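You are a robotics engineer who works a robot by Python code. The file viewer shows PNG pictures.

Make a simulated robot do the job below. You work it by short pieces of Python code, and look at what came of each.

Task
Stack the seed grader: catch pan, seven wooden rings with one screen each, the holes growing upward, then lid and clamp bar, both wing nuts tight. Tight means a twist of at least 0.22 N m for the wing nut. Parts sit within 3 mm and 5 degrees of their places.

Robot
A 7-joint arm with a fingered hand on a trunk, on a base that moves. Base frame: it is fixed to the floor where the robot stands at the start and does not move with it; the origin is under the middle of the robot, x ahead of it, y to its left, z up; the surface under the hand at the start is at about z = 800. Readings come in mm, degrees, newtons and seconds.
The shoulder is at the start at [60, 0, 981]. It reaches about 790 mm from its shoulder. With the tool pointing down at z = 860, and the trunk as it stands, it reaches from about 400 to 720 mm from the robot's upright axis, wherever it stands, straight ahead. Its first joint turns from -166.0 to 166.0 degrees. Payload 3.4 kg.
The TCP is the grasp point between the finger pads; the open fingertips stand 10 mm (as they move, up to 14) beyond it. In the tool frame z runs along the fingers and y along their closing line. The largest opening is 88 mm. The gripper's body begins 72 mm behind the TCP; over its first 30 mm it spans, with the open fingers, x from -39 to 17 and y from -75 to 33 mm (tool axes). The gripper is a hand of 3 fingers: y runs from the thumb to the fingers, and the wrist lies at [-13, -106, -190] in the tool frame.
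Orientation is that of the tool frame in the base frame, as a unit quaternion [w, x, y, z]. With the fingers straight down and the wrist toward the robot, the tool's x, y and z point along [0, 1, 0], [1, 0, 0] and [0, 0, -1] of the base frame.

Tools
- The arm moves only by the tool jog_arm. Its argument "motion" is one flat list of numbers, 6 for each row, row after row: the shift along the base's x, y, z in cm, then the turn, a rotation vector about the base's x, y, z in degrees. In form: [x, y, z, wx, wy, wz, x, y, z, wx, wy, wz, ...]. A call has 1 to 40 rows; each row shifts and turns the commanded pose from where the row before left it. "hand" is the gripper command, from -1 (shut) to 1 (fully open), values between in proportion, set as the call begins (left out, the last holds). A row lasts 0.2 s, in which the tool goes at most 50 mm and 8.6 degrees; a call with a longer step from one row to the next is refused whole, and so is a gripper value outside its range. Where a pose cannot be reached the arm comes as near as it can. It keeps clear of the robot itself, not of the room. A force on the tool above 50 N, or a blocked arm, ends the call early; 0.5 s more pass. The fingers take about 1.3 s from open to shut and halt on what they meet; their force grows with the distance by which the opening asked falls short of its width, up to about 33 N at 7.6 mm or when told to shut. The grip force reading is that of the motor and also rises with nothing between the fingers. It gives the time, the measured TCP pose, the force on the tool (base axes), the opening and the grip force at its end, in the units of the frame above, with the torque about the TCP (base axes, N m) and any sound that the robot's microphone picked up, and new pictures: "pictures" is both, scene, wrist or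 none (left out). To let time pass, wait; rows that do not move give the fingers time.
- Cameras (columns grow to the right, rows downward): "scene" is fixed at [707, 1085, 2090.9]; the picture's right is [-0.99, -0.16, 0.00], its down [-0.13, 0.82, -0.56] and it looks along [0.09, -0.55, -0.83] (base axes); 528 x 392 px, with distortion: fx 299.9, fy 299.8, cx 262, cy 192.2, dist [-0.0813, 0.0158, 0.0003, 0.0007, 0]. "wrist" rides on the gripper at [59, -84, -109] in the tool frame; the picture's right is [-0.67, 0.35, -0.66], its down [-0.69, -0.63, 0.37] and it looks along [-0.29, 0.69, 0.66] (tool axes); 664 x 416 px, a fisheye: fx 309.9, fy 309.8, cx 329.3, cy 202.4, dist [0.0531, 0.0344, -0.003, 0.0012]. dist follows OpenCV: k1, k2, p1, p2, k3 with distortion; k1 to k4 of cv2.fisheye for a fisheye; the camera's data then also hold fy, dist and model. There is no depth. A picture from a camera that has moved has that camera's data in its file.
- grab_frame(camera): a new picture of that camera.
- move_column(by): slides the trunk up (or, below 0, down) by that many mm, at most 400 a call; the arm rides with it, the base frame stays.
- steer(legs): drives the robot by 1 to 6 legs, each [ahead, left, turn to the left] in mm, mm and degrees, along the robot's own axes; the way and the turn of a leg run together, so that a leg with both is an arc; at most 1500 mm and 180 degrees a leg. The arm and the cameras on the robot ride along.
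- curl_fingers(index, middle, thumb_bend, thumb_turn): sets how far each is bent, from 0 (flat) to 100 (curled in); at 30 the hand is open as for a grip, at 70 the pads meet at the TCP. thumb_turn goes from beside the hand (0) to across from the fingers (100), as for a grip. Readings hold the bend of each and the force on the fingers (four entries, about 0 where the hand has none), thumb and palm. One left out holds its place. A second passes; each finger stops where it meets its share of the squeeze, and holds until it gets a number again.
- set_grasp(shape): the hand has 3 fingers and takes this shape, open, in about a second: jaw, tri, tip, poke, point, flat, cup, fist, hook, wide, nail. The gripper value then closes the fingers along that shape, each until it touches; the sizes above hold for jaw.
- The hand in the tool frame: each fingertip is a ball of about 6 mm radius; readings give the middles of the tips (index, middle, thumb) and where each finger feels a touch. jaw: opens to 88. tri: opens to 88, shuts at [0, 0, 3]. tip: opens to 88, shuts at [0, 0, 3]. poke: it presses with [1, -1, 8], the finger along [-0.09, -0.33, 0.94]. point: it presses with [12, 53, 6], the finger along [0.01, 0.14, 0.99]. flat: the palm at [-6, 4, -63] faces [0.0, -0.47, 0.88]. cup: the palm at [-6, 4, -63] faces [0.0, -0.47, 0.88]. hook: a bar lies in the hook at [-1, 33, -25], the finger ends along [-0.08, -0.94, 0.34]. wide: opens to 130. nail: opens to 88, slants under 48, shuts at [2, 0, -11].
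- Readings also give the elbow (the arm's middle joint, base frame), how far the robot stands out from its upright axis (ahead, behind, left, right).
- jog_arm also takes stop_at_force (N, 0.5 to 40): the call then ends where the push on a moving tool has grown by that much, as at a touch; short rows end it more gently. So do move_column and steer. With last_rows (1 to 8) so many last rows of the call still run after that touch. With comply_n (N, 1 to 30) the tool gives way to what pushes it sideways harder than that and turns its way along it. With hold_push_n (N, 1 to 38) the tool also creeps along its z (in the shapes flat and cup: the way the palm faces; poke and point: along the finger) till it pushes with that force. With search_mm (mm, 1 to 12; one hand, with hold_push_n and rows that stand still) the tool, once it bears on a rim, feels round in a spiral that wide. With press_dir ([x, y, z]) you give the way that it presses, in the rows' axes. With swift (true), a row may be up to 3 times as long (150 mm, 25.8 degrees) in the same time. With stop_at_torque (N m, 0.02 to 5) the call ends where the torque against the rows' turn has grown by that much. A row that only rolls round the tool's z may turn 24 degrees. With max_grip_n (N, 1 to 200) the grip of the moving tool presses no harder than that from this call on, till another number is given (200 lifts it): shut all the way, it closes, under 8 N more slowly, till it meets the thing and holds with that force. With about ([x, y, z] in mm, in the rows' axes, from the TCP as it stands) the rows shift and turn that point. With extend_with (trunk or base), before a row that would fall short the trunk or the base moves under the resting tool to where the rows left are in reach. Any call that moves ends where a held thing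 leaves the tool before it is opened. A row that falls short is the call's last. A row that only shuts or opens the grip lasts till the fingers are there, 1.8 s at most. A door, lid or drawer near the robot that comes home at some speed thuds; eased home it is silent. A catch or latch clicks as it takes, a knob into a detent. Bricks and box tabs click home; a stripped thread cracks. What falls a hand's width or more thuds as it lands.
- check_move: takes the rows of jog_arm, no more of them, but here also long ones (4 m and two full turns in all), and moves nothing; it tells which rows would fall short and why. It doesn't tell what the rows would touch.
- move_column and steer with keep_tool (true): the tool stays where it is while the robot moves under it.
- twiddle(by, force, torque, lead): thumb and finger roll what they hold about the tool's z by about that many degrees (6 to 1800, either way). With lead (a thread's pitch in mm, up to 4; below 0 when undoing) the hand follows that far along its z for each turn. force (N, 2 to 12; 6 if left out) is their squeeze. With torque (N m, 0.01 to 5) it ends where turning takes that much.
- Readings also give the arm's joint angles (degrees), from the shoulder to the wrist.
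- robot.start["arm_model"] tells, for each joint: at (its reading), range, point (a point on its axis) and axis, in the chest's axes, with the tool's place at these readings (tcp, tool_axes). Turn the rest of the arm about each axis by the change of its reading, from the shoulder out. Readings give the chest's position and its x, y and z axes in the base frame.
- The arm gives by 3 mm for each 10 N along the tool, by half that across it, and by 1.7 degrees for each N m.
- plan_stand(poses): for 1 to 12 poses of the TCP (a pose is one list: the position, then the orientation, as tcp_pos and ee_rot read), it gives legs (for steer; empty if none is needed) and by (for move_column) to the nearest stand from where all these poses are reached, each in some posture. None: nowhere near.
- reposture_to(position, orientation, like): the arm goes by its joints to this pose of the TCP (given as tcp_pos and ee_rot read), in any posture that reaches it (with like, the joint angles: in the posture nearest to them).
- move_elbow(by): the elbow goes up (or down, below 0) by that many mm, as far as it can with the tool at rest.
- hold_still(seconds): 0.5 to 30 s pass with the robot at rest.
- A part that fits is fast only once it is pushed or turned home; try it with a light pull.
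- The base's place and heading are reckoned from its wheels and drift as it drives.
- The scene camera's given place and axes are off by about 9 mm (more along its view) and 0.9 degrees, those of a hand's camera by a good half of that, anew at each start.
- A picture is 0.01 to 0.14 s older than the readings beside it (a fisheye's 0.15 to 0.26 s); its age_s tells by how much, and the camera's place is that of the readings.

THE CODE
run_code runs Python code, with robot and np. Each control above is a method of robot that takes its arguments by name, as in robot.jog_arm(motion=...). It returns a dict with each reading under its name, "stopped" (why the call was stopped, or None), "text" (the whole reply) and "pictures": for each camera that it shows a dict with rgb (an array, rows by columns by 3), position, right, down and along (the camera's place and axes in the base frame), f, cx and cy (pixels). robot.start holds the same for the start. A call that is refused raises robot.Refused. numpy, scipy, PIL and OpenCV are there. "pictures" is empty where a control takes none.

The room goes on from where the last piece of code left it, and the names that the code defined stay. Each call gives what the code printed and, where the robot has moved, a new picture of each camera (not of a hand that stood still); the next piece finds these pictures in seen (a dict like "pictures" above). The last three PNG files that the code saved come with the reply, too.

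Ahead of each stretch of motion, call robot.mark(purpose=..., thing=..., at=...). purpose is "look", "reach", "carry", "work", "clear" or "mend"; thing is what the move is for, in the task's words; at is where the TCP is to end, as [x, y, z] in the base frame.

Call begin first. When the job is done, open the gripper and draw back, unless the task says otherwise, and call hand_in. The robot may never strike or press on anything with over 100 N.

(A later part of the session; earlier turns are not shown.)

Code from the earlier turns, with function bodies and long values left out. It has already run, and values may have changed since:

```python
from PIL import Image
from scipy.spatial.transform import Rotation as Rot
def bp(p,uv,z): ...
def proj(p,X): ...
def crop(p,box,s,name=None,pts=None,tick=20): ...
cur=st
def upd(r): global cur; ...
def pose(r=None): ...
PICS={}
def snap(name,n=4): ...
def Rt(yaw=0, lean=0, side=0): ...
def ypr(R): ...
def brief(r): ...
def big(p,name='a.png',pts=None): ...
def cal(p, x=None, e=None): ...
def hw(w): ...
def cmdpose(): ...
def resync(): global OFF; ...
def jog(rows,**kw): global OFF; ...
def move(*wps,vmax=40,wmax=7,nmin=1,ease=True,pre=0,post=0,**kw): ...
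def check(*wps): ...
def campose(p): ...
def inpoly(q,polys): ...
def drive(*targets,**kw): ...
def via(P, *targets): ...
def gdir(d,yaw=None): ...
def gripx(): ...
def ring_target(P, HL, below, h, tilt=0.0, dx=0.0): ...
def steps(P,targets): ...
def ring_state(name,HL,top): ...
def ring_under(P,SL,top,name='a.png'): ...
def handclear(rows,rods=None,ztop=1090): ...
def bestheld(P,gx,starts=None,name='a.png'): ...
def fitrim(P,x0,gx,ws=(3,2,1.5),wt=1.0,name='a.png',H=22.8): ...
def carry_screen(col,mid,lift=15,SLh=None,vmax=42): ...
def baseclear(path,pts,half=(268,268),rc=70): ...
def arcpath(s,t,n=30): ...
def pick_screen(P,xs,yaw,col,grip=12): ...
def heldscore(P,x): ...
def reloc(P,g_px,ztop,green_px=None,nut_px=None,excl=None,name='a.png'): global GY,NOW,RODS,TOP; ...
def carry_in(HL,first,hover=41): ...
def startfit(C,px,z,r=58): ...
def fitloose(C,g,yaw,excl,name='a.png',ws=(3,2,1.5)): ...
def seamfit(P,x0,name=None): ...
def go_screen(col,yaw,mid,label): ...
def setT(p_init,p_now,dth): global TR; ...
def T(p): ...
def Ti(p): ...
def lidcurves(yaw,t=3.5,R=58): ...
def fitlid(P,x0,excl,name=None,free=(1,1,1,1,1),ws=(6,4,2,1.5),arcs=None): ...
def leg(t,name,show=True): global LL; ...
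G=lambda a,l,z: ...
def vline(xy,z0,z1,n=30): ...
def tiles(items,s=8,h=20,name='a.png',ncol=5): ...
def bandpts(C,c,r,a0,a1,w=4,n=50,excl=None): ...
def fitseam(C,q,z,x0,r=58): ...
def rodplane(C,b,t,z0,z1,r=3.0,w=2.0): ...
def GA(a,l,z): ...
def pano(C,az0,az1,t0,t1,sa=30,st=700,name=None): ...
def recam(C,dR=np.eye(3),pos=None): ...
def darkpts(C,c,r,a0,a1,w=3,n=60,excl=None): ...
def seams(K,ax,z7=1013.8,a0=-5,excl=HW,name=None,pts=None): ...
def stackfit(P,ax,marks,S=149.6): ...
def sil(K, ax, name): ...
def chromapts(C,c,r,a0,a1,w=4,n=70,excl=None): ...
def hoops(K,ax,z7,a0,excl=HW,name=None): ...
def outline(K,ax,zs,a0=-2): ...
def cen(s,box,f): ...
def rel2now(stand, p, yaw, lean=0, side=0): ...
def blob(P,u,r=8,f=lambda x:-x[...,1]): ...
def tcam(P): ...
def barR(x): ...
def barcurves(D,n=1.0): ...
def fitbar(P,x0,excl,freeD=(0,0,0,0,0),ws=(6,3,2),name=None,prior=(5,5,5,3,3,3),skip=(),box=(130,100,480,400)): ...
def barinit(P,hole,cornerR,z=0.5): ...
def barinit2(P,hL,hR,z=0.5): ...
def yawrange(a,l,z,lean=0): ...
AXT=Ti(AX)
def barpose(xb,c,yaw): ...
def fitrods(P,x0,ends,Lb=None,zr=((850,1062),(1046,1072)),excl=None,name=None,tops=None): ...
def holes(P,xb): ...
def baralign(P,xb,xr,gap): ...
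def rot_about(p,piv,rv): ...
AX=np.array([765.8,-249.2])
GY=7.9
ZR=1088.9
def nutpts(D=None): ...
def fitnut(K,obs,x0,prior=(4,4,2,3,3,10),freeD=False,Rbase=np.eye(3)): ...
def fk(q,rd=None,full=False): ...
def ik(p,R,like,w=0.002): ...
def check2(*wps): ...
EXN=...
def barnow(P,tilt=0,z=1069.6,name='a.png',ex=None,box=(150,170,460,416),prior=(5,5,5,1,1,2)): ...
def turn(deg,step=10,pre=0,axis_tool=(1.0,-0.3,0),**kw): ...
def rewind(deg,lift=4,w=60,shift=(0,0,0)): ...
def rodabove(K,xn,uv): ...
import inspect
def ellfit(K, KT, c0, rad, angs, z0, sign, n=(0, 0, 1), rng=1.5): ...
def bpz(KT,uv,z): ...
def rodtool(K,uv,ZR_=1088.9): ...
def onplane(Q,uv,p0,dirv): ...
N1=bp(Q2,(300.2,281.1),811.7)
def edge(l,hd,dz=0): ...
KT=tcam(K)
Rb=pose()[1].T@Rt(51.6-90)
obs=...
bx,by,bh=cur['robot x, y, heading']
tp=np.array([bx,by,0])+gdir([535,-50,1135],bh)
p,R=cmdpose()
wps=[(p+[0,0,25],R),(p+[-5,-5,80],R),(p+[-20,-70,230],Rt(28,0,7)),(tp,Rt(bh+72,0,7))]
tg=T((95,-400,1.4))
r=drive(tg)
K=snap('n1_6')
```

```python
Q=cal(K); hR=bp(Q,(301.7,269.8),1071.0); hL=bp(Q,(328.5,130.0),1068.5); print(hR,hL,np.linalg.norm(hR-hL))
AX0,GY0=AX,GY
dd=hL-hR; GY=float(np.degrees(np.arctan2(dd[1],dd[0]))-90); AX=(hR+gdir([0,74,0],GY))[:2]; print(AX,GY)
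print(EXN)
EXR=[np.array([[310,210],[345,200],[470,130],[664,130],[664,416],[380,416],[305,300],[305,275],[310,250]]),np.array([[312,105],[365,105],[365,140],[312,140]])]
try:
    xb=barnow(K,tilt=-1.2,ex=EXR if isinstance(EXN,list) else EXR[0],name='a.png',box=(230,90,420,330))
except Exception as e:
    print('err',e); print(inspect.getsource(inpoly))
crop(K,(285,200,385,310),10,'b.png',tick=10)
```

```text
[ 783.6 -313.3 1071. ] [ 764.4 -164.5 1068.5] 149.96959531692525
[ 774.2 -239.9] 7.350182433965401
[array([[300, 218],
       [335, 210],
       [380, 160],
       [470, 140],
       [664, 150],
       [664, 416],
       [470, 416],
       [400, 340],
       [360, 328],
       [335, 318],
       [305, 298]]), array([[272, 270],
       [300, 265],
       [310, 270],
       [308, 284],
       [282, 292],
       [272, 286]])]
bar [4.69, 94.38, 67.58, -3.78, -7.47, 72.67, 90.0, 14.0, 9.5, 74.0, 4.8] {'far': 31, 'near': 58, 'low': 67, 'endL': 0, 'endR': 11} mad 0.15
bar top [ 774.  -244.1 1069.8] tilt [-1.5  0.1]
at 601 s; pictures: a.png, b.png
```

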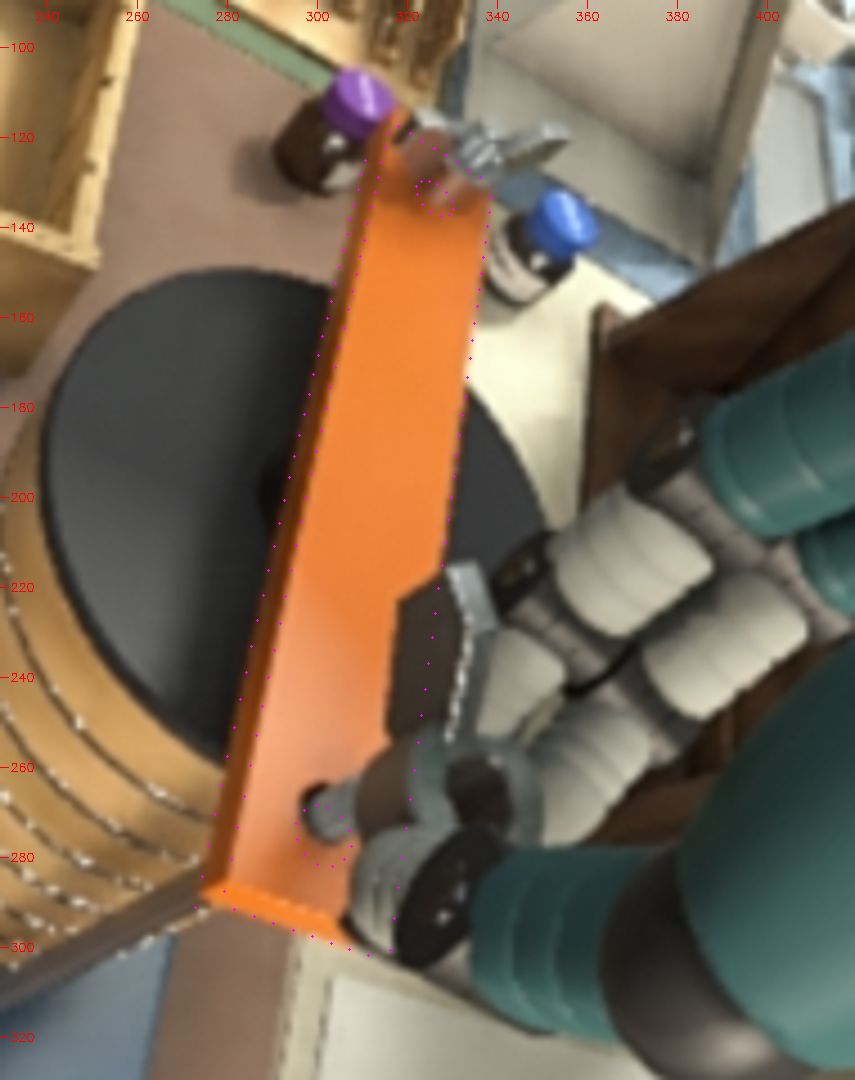

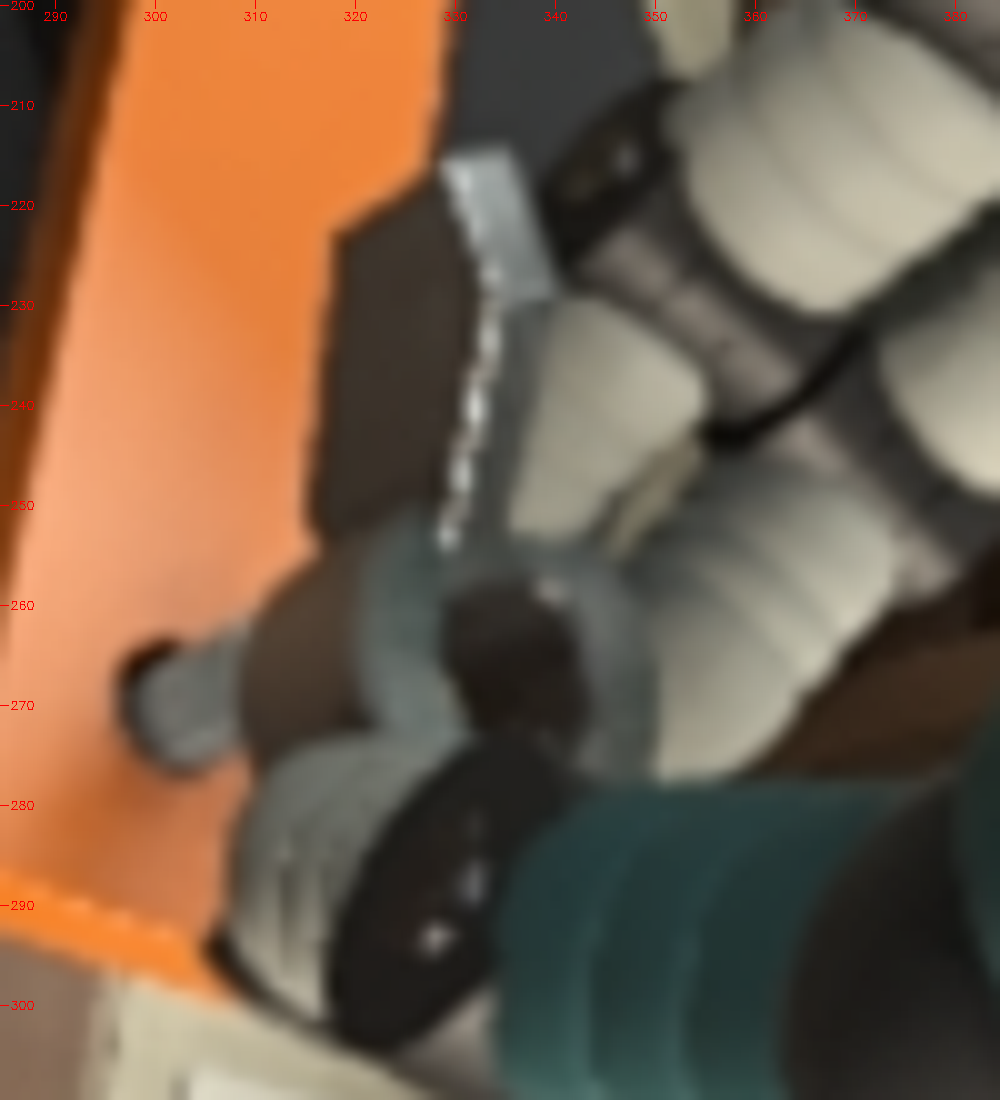

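```python
KT=tcam(K)
obs={'c':(336.0,265.8),'Lof':(335.2,214.0),'Lon':(328.6,215.3),'Lif':(340.2,228.6),'Lin':(333.8,229.5),'Lln':(317.8,223.0)}
x=fitnut(KT,obs,[0.3,-0.5,-1,0,0,0],Rbase=Rb,prior=(3,3,1,5,5,8))
Rn=barR(x)@Rb; p,R=pose(); print('nut axis in base',R@Rn[:,2],'in tool',Rn[:,2])
th=np.radians(np.arange(0,360,10)); cir=np.c_[np.cos(th),np.sin(th),0*th]
def nutov(KT,x,Rb):
    Rn=barR(x)@Rb; M=nutpts()
    return np.vstack([proj(KT,np.array(list(M.values()))@Rn.T+x[:3])]+[proj(KT,(cir*r_+[0,0,z_])@Rn.T+x[:3]) for r_,z_ in ((8.9,0),(4.6,0),(8.9,11.7))])
im1=crop(K,(295,205,365,300),10,pts=nutov(KT,x,Rb),tick=10)
K3=PICS['n1_3']; x3=np.array([0.58,-1.25,-0.23,0.74,-0.42,0.27])
im2=crop(K3,(295,205,365,300),10,pts=nutov(tcam(K3),x3,Rb),tick=10)
Image.fromarray(np.hstack([im1,im2])).save('a.png')
```

```text
nut [1.07, -0.56, -1.39, 1.47, 1.69, -5.11] rms 0.31
nut axis in base [-0. -0. -1.] in tool [-0.1 -0.   1. ]
at 601 s; pictures: a.png
```

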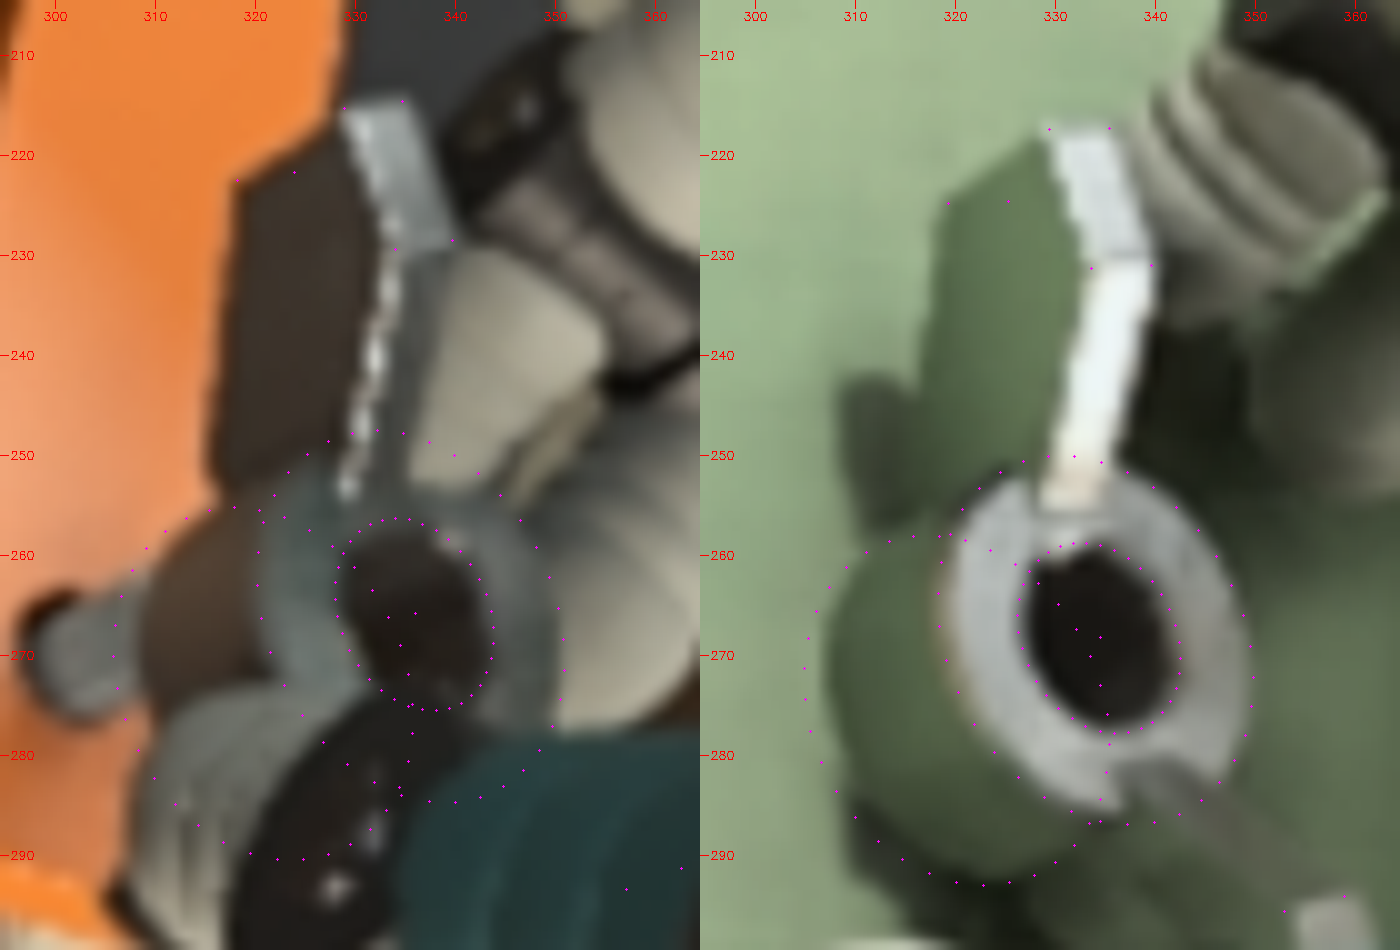

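```python
NB=x[:3]+Rn@np.array([0,0,11.]); print(NB)
RR=np.array([783.8,-313.6,ZR]); 
for yw in (88,93,98):
    Rw=Rt(yw,0,6.5); t=RR-Rw@NB
    p0,Ra=cmdpose()
    rows=[[*((t+[0,0,10]-p0)/10),*Rot.from_matrix(Rw@Ra.T).as_rotvec(degrees=True)],[0,0,-2.8,0,0,0]]+[[0,0,0,0,0,-10]]*19
    print(yw,robot.check_move(motion=[float(v) for v in np.ravel(rows)],)['text'].split('\n')[0][:200])
```

```text
[ 0.  -0.7  9.6]
88 every row is in reach
93 every row is in reach
98 every row is in reach
at 601 s; pictures: scene, wrist
```

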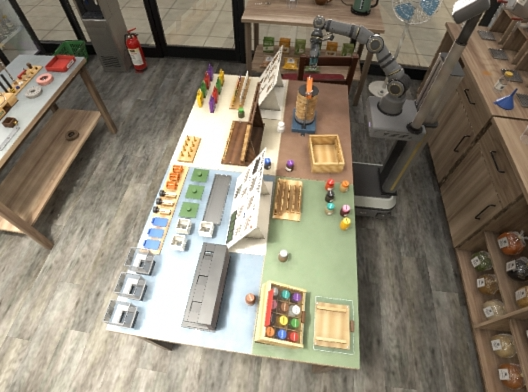

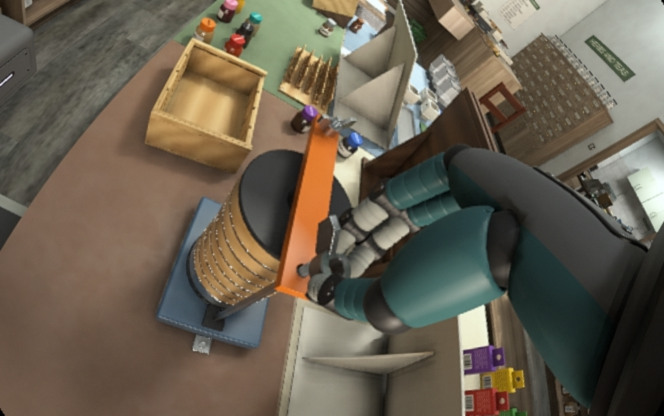

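```python
Rw=Rt(96,0,6.5); t=RR-Rw@NB
robot.mark(purpose="carry",thing="wing nut",at=[float(v) for v in t+[0,0,-17]])
r=move(*via(K,(t+[0,0,9],Rw)),vmax=12,wmax=5,post=2); print(r['joint angles'],r["joints allow a turn about the tool's z of"])
K=snap('n1_7'); big(K,'a.png'); crop(K,(275,200,375,310),10,'b.png',tick=10)
```

```text
t=602.6 p=[ 783.7 -311.8 1105.1] ypl=[96.1  0.1  6.7] F=[0.5, 0.6, -0.2] T=[0.03, 0.01, 0.02] w=11.9 g=12.0 stop=None
   meas-cmd [-0.3  0.3 -0.4] rot [0.1 0.2 0.1] ff [8.9, 2.8, 0.0, 0.0, 10.2, 0.0] touch [[4.1, 8.2, 3.5], [-5.7, 6.7, 3.6], [0.7, -8.6, 1.3]]
[23.8, 57.0, 32.4, 29.0, 10.8, 104.7, -85.9] [190.0, 0.0]
at 603 s; pictures: scene, wrist, a.png, b.png
```

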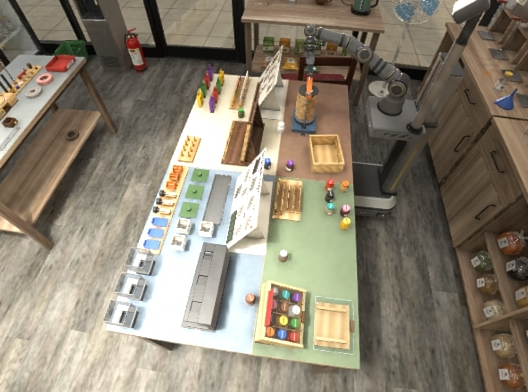

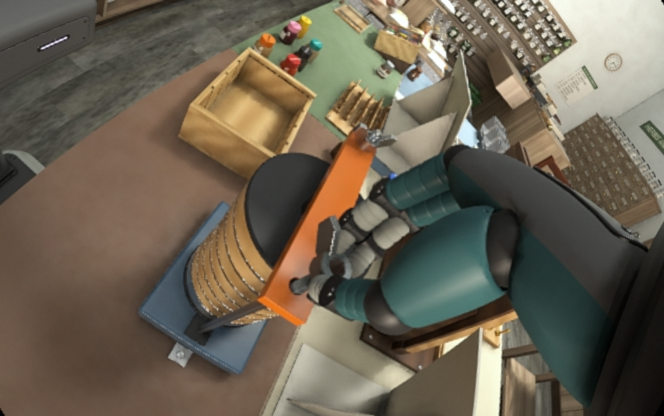

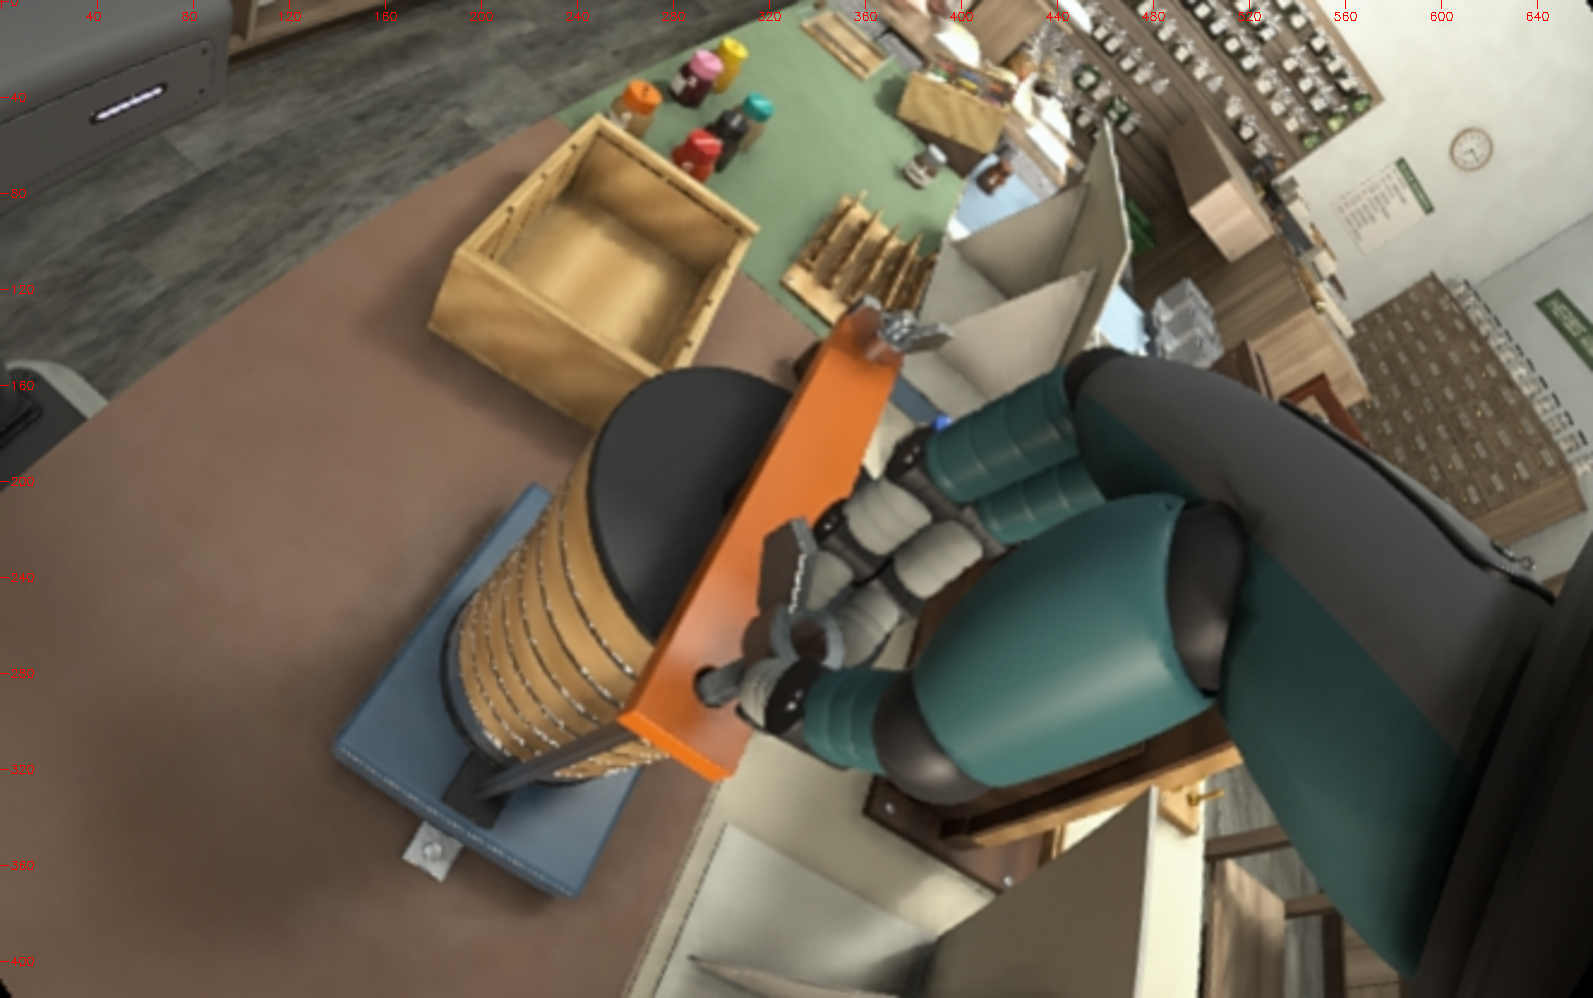

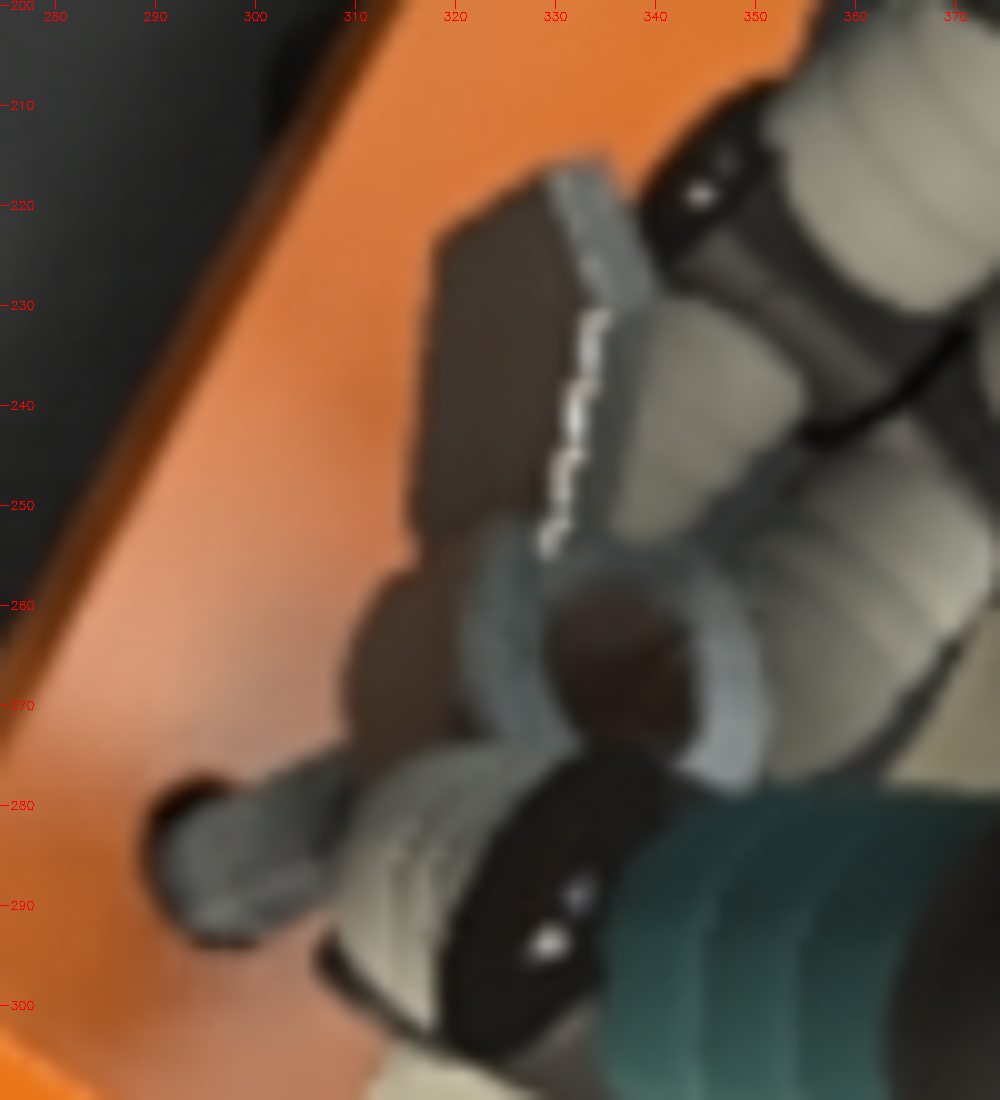

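```python
EXR=[np.array([[311,212],[345,195],[365,170],[470,130],[664,130],[664,416],[380,416],[318,312],[304,298],[300,278],[308,250]]),np.array([[352,118],[400,118],[400,152],[358,152]])]
p,R=campose(K); x0=np.r_[R.T@(np.array([*AX,1069.6])-p),Rot.from_matrix(R.T@Rt(GY,0,-1.3)).as_rotvec(degrees=True)]
xb=fitbar(K,x0,EXR,skip=('hole1',),name='a.png',box=(230,110,420,345),prior=(5,5,5,1,1,2),ws=(3,2,1.5))
Rbar=barR(xb); hole=xb[:3]+Rbar@np.array([-74,0,0]); print('bar top',p+R@xb[:3],'hole',p+R@hole,'tilt',np.degrees((R@Rbar)[2,:2]))
Q=cal(K); print('bp',bp(Q,(296.0,285.8),1071.3),bp(Q,(296.6,286.3),1071.3)); print('nut bottom',(p+R@NB))
```

```text
bar [-2.09, 73.99, 39.12, -5.09, -6.52, 87.65, 90.0, 14.0, 9.5, 74.0, 4.8] {'far': 14, 'near': 65, 'low': 69, 'endL': 0, 'hole-1': 17} mad 0.22
bar top [ 774.4 -238.5 1066.5] hole [ 785.  -311.7 1067.3] tilt [-0.6  0.8]
bp [ 783.7 -313.8 1071.3] [ 784.2 -313.8 1071.3]
nut bottom [ 783.5 -312.8 1095.9]
at 603 s; pictures: a.png
```

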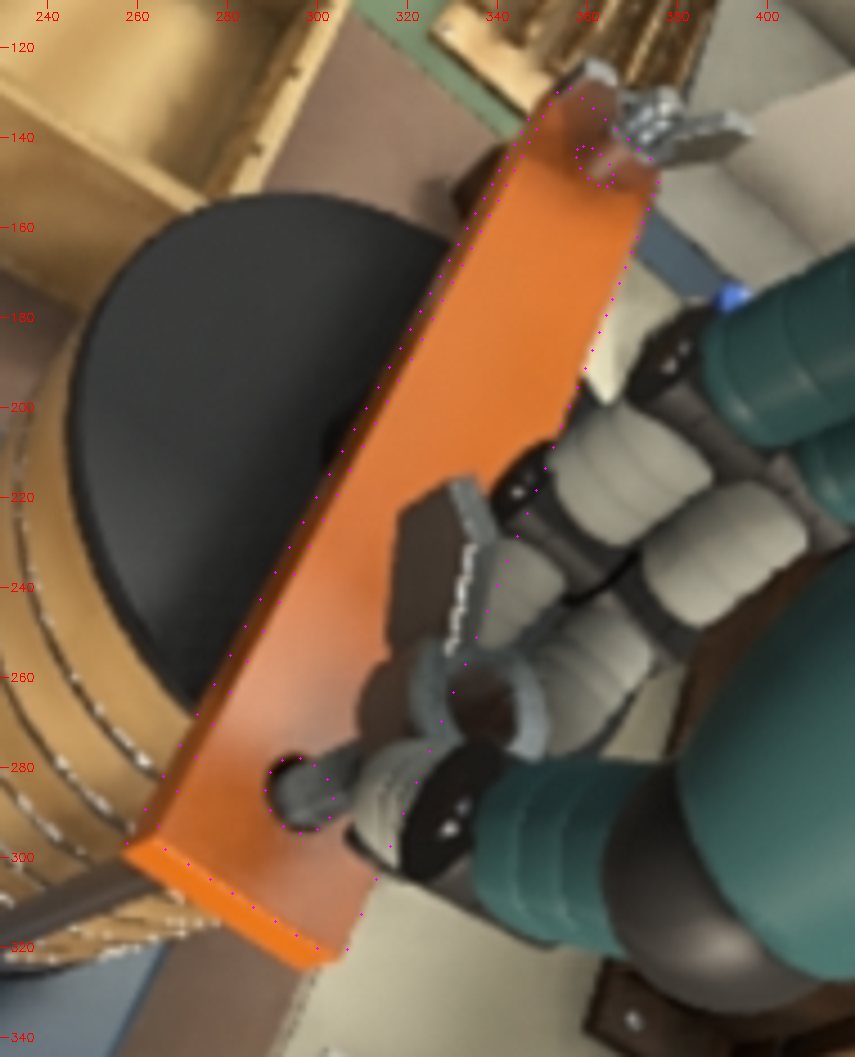

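```python
r=jog([[0.07,-0.05,-0.3,0,0,0]]+[[0,0,-0.25,0,0,0]]*5+[[0]*6],stop_at_force=3.5)
K=snap('n1_8'); crop(K,(275,200,375,310),10,'b.png',tick=10)
```

```text
t=604.4 p=[ 784.5 -313.1 1090. ] ypl=[96.1  0.1  6.7] F=[0.2, -0.1, -1.3] T=[0.01, 0.03, -0.02] w=12.2 g=12.3 stop=None
   meas-cmd [-0.2 -0.5 -0. ] rot [0.1 0.2 0.1] ff [8.9, 4.6, 0.1, 0.1, 10.5, 0.0] touch [[3.9, 8.4, 3.1], [-5.7, 6.9, 3.5], [0.0, -8.4, 2.2]]
at 604 s; pictures: scene, wrist, b.png
```

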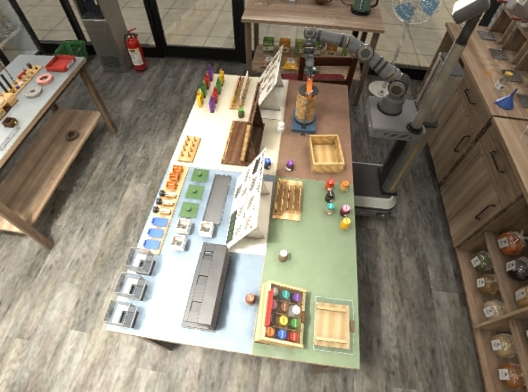

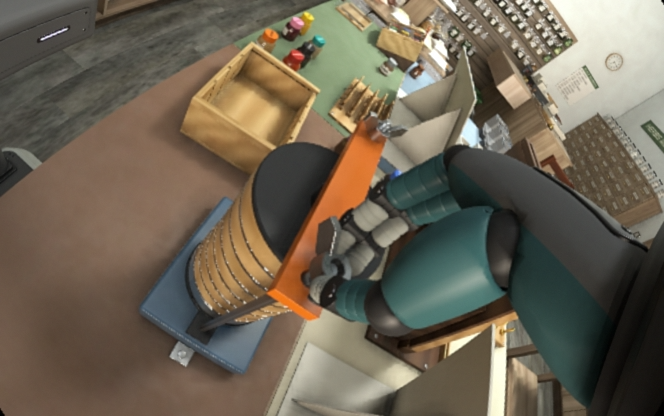

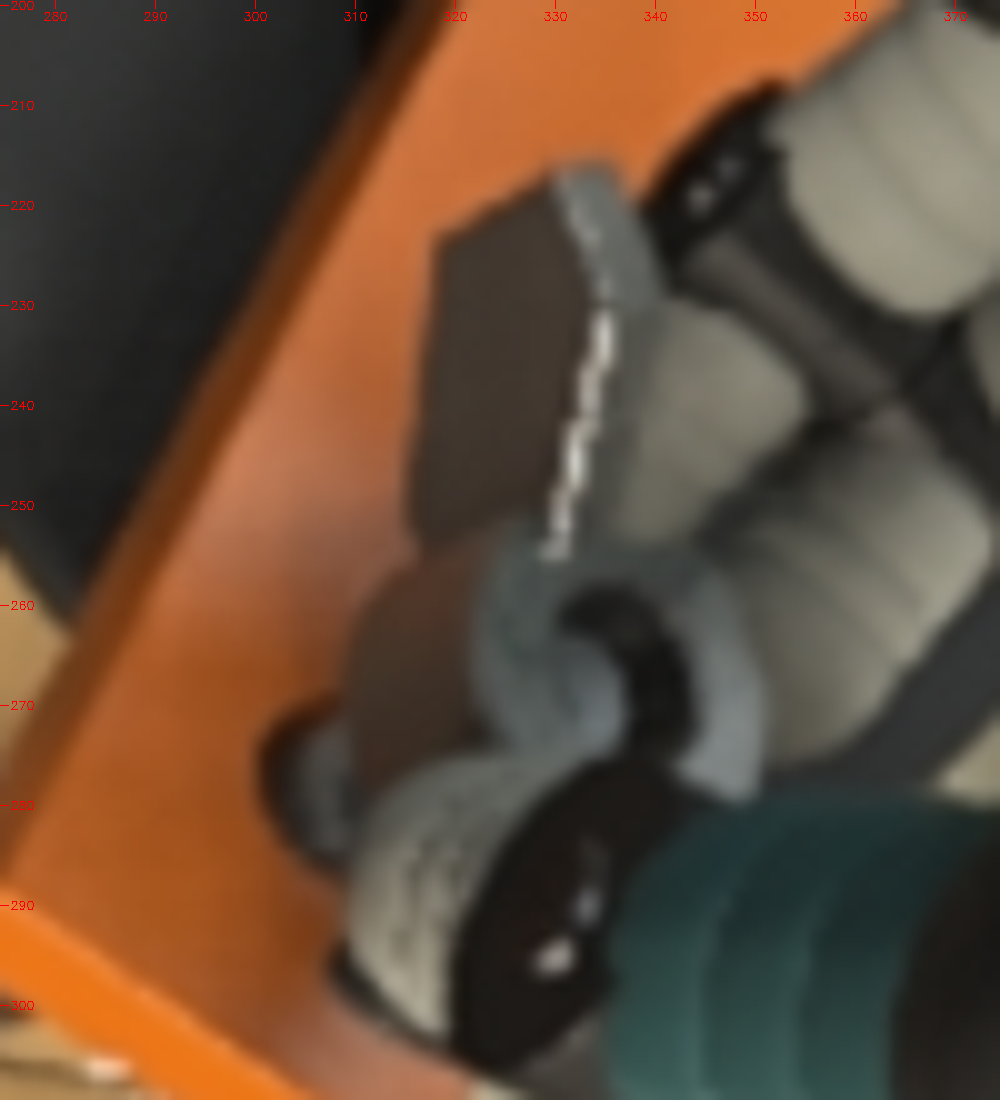

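```python
r=jog([[0,0,-0.2,0,0,0]]*3+[[0,0,-0.12,0,0,0]]*5,stop_at_force=3.0)
K=snap('n1_9'); crop(K,(275,200,375,310),10,'b.png',tick=10); big(K,'a.png')
```

```text
t=606.6 p=[ 785.9 -312.1 1082.4] ypl=[96.1  0.2  6.5] F=[-0.2, 2.3, 0.9] T=[0.07, -0.01, 0.02] w=12.9 g=12.9 stop=stopped in row 8: the force on the tool changed by as much as was asked; the commanded pose now lies on the row's line, as far along as the tool got
   meas-cmd [1.2 0.5 4.4] rot [0.2 0.1 0.1] ff [9.7, 5.2, 0.0, 0.1, 10.1, 0.0] touch [[4.6, 8.9, 2.9], [-5.1, 6.3, 5.4], [1.2, -8.8, 1.8]]
time_s: 606.6
tcp_pos: [785.9, -312.1, 1082.4]
ee_rot: [-0.057, -0.053, 0.997, -0.001]
contact_force: [-0.2, 2.3, 0.9]
torque: [0.07, -0.01, 0.02]
grip_width: 12.9
grasp_force: 12.9
shape: wide
bend: [66.0, 67.0, 64.0, 100.0]
finger forces: [9.7, 5.2, 0.0, 0.1, 10.1, 0.0]
fingertips: [[4.7, 11.0, 2.9], [-9.0, 10.9, 2.9], [1.4, -13.3, 1.2]]
touch: [[4.6, 8.9, 2.9], [-5.1, 6.3, 5.4], [1.2, -8.8, 1.8]]
joint angles: [25.9, 55.7, 32.4, 36.2, 11.0, 99.9, -88.2]
elbow: [522.3, -406.9, 1222.9]
joints allow a turn about the tool's z of: [200.0, 0.0]
trunk travel left (down, up): [-576.0, 14.0]
robot x, y, heading: [237.3, -368.7, 8.8]
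stands out: [620.0, 269.0, 265.0, 260.0]
chest position: [235.8, -368.0, 1103.1]
chest axes: [[0.9878, 0.1555, 0.0001], [-0.1555, 0.9878, -0.0005], [-0.0002, 0.0005, 1.0]]
stopped in row 8: the force on the tool changed by as much as was asked; the commanded pose now lies on the row's line, as far along as the tool got
at 607 s; pictures: scene, wrist, b.png, a.png
```

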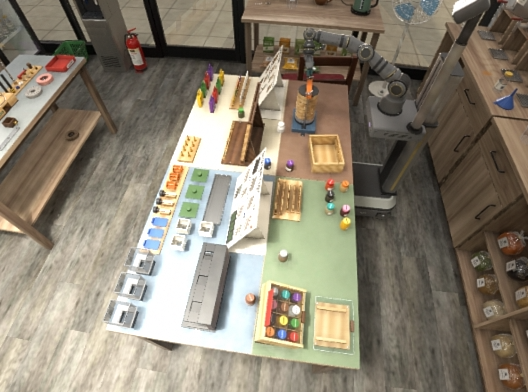

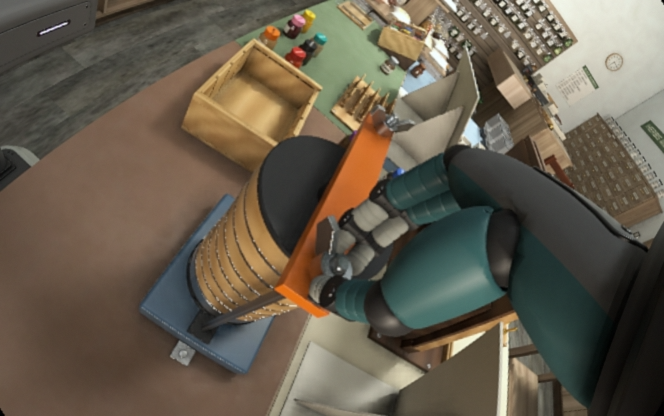

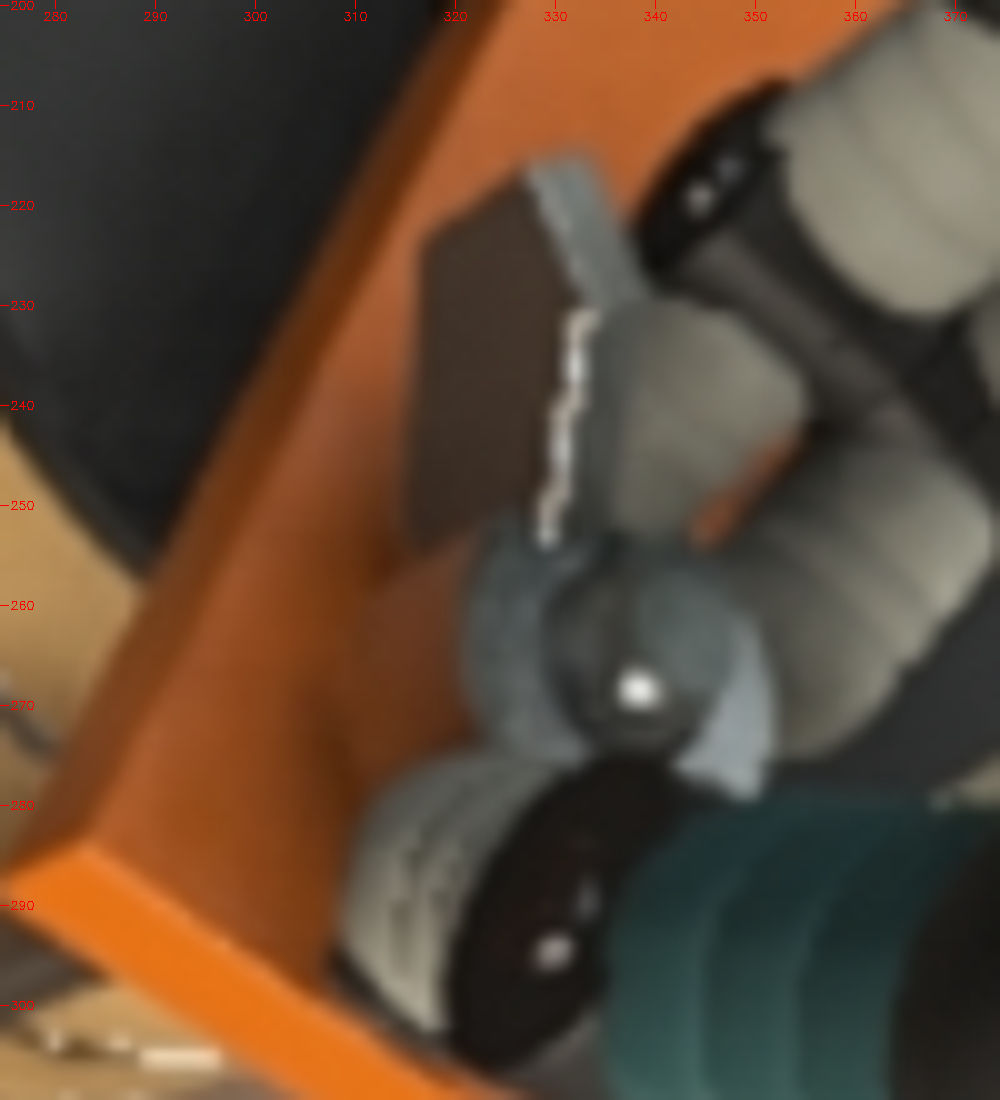

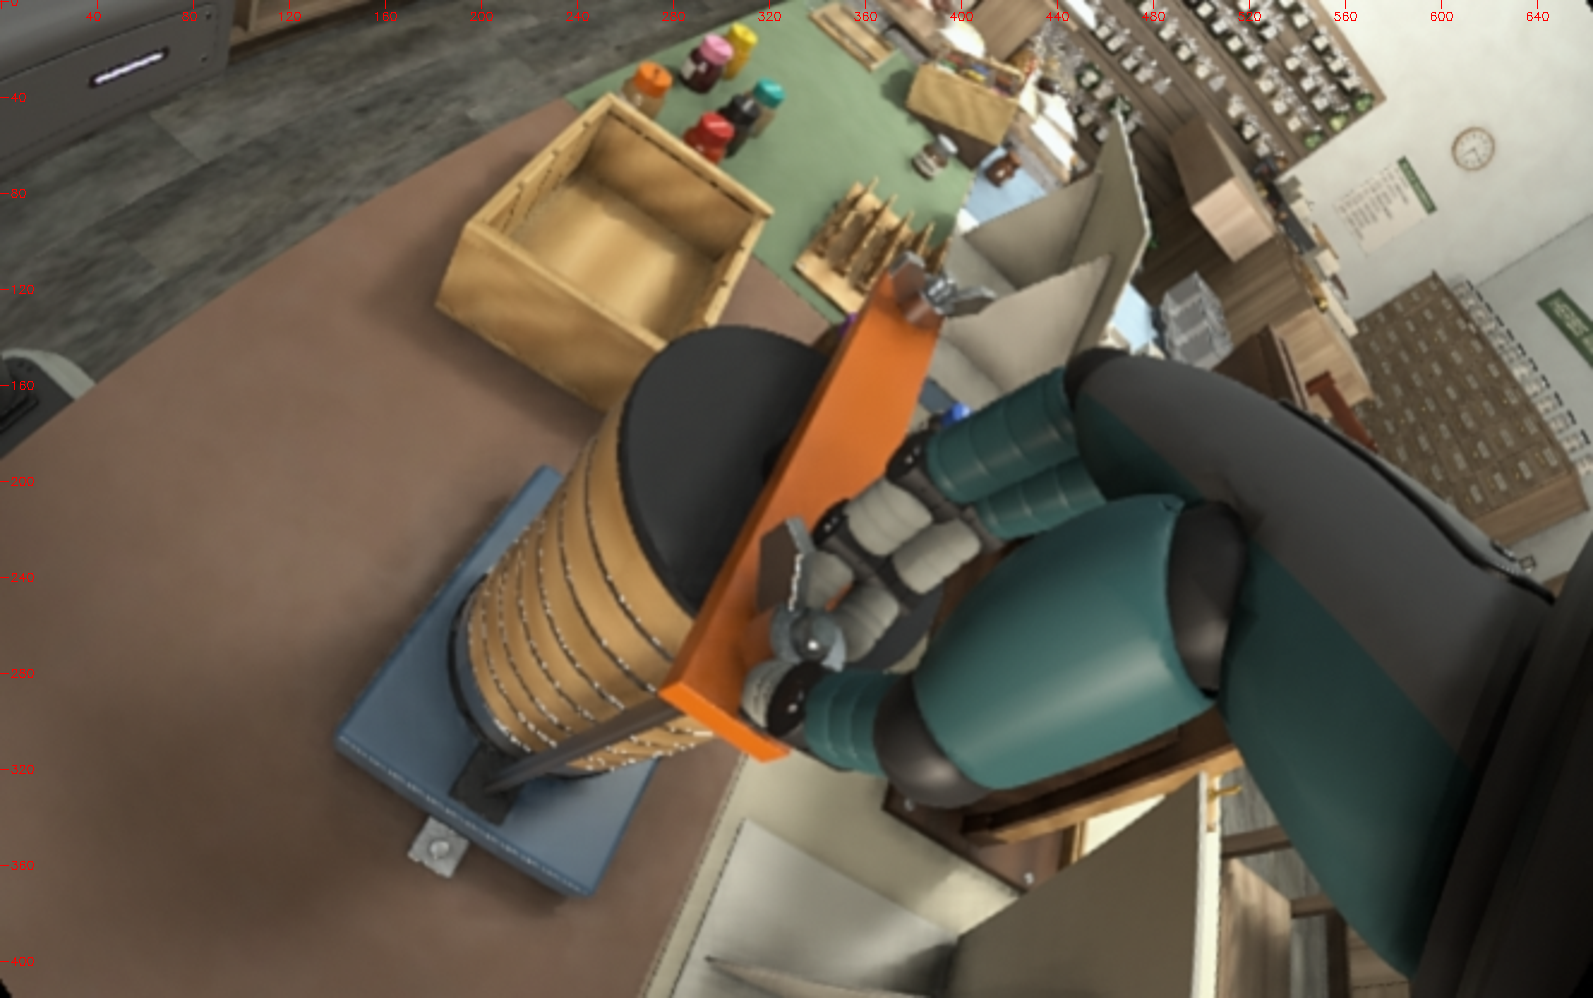

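```python
robot.mark(purpose="work",thing="wing nut",at=[785.5,-312.0,1080.0])
p,R=cmdpose(); ab=R@np.array([0.8,-0.5,-1.4]); n=16
rows=[[0.07,0.09,0,0,0,0],[0]*6]+[[0,0,0,0,0,-190/n]]*n+[[0]*6]*2
r=upd(robot.jog_arm(motion=[float(v) for v in np.ravel(rows)],about=[float(v) for v in ab],hold_push_n=3,press_dir=[0,0,-1],stop_at_torque=0.14,max_grip_n=16,hand=-1)); brief(r); resync()
print(r['text'])
K=snap('n1_10'); crop(K,(290,200,430,330),7,'b.png',tick=10)
```

```text
t=610.8 p=[ 785.4 -312.6 1082.8] ypl=[-94.1  -0.1   6.9] F=[1.9, -0.1, 2.7] T=[0.0, 0.01, 0.04] w=11.9 g=15.9 stop=None
time_s: 610.8
tcp_pos: [785.4, -312.6, 1082.8]
ee_rot: [0.001, 0.998, -0.036, 0.06]
contact_force: [1.9, -0.1, 2.7]
mean force: [0.39, 1.35, 3.0]
torque: [0.0, 0.01, 0.04]
grip_width: 11.9
grasp_force: 15.9
shape: wide
bend: [67.0, 68.0, 64.0, 100.0]
finger forces: [11.9, 4.7, 0.0, 0.1, 14.7, 0.0]
fingertips: [[3.8, 9.6, 3.9], [-9.0, 10.9, 2.9], [-0.5, -12.9, 2.3]]
touch: [[1.3, 7.6, 2.2], [-5.4, 7.3, 4.1], [-1.3, -10.1, 1.2]]
joint angles: [-14.0, 35.0, -7.5, 66.6, -32.2, 87.6, 116.8]
elbow: [459.2, -295.8, 1297.8]
joints allow a turn about the tool's z of: [30.0, -90.0]
trunk travel left (down, up): [-576.0, 14.0]
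robot x, y, heading: [237.3, -368.8, 8.8]
stands out: [637.0, 269.0, 265.0, 260.0]
chest position: [236.0, -367.8, 1103.1]
chest axes: [[0.9878, 0.1554, -0.0001], [-0.1554, 0.9878, -0.0007], [0.0, 0.0007, 1.0]]
at 611 s; pictures: scene, wrist, b.png
```

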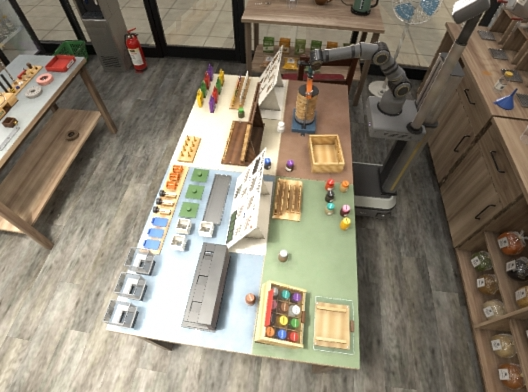

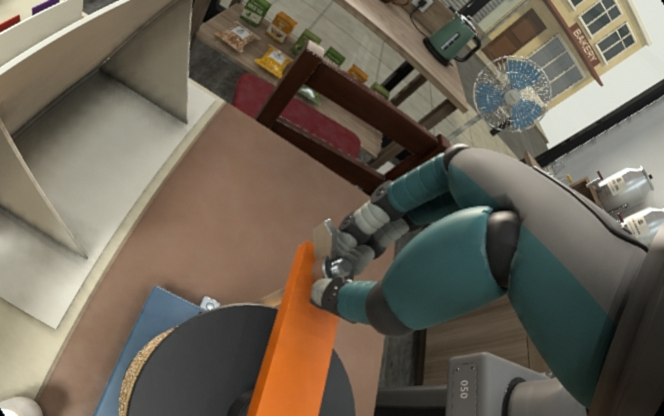

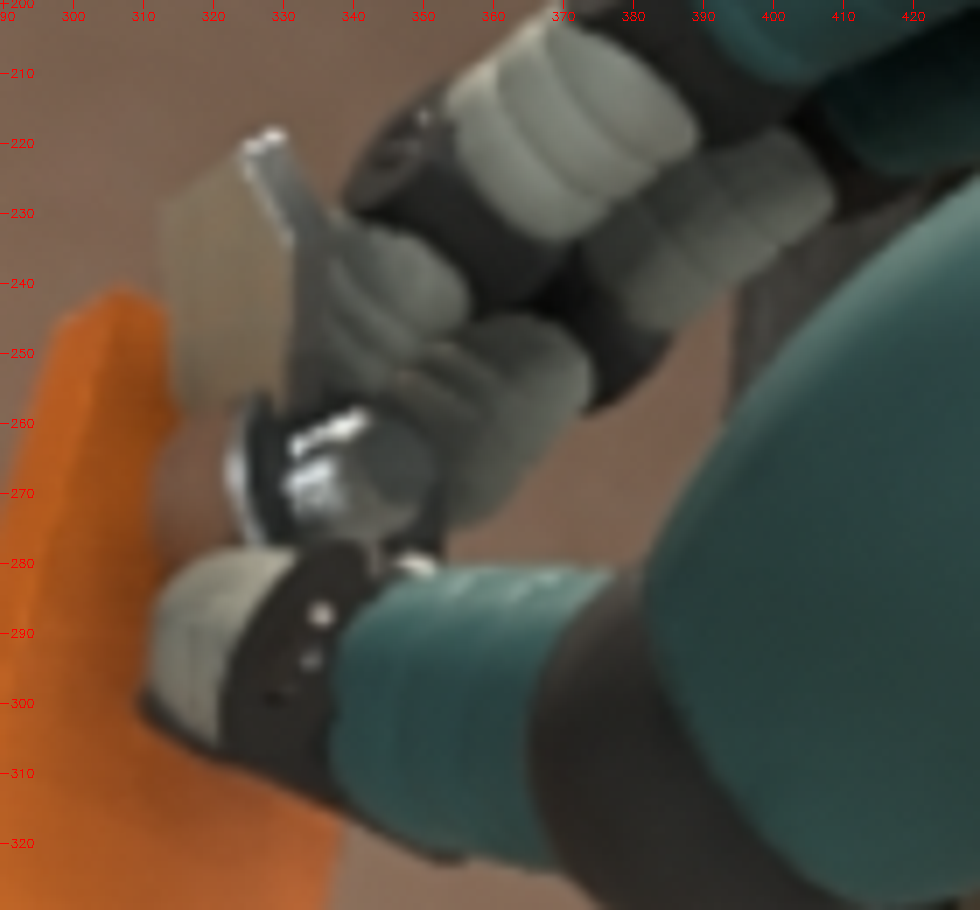

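```python
def rewind2(yaw,target,lift=4,w=60,npre=4):
    p,R=cmdpose(); y0=ypr(R)[0]; rv=Rot.from_matrix(Rt(y0)@R.T).as_rotvec(degrees=True)
    deg=(yaw-y0)%360; n=int(np.ceil(deg/21)); sh=(np.array(target)-p)/10
    rows=[[0]*6]+[[0,0,lift/10/(npre-1),*(rv/(npre-1))]]*(npre-1)+[[0,0,0,0,0,deg/n]]*n+[[sh[0],sh[1],sh[2]-lift/10,0,0,0],[0]*6,[0]*6]
    r=jog(rows,hand=hw(w)); print(r['joint angles'],r["joints allow a turn about the tool's z of"]); return r
r=rewind2(86,(785.3,-312.2,1082.3))
K=snap('n1_11'); crop(K,(290,205,400,305),10,'b.png',tick=10)
```

```text
t=615.5 p=[ 781.9 -313.2 1079.4] ypl=[86.1  0.2 -0.6] F=[0.9, 0.3, 0.4] T=[-0.01, -0.01, 0.01] w=59.8 g=0.0 stop=None
   meas-cmd [-3.4 -1.  -2.9] rot [ 0.2 -0.6  0.1] ff [0.1, 0.1, 0.0, 0.0, 0.0, 0.1] touch None
[35.3, 40.8, 33.6, 63.0, 16.4, 78.7, -89.3] [200.0, -30.0]
at 616 s; pictures: scene, wrist, b.png
```

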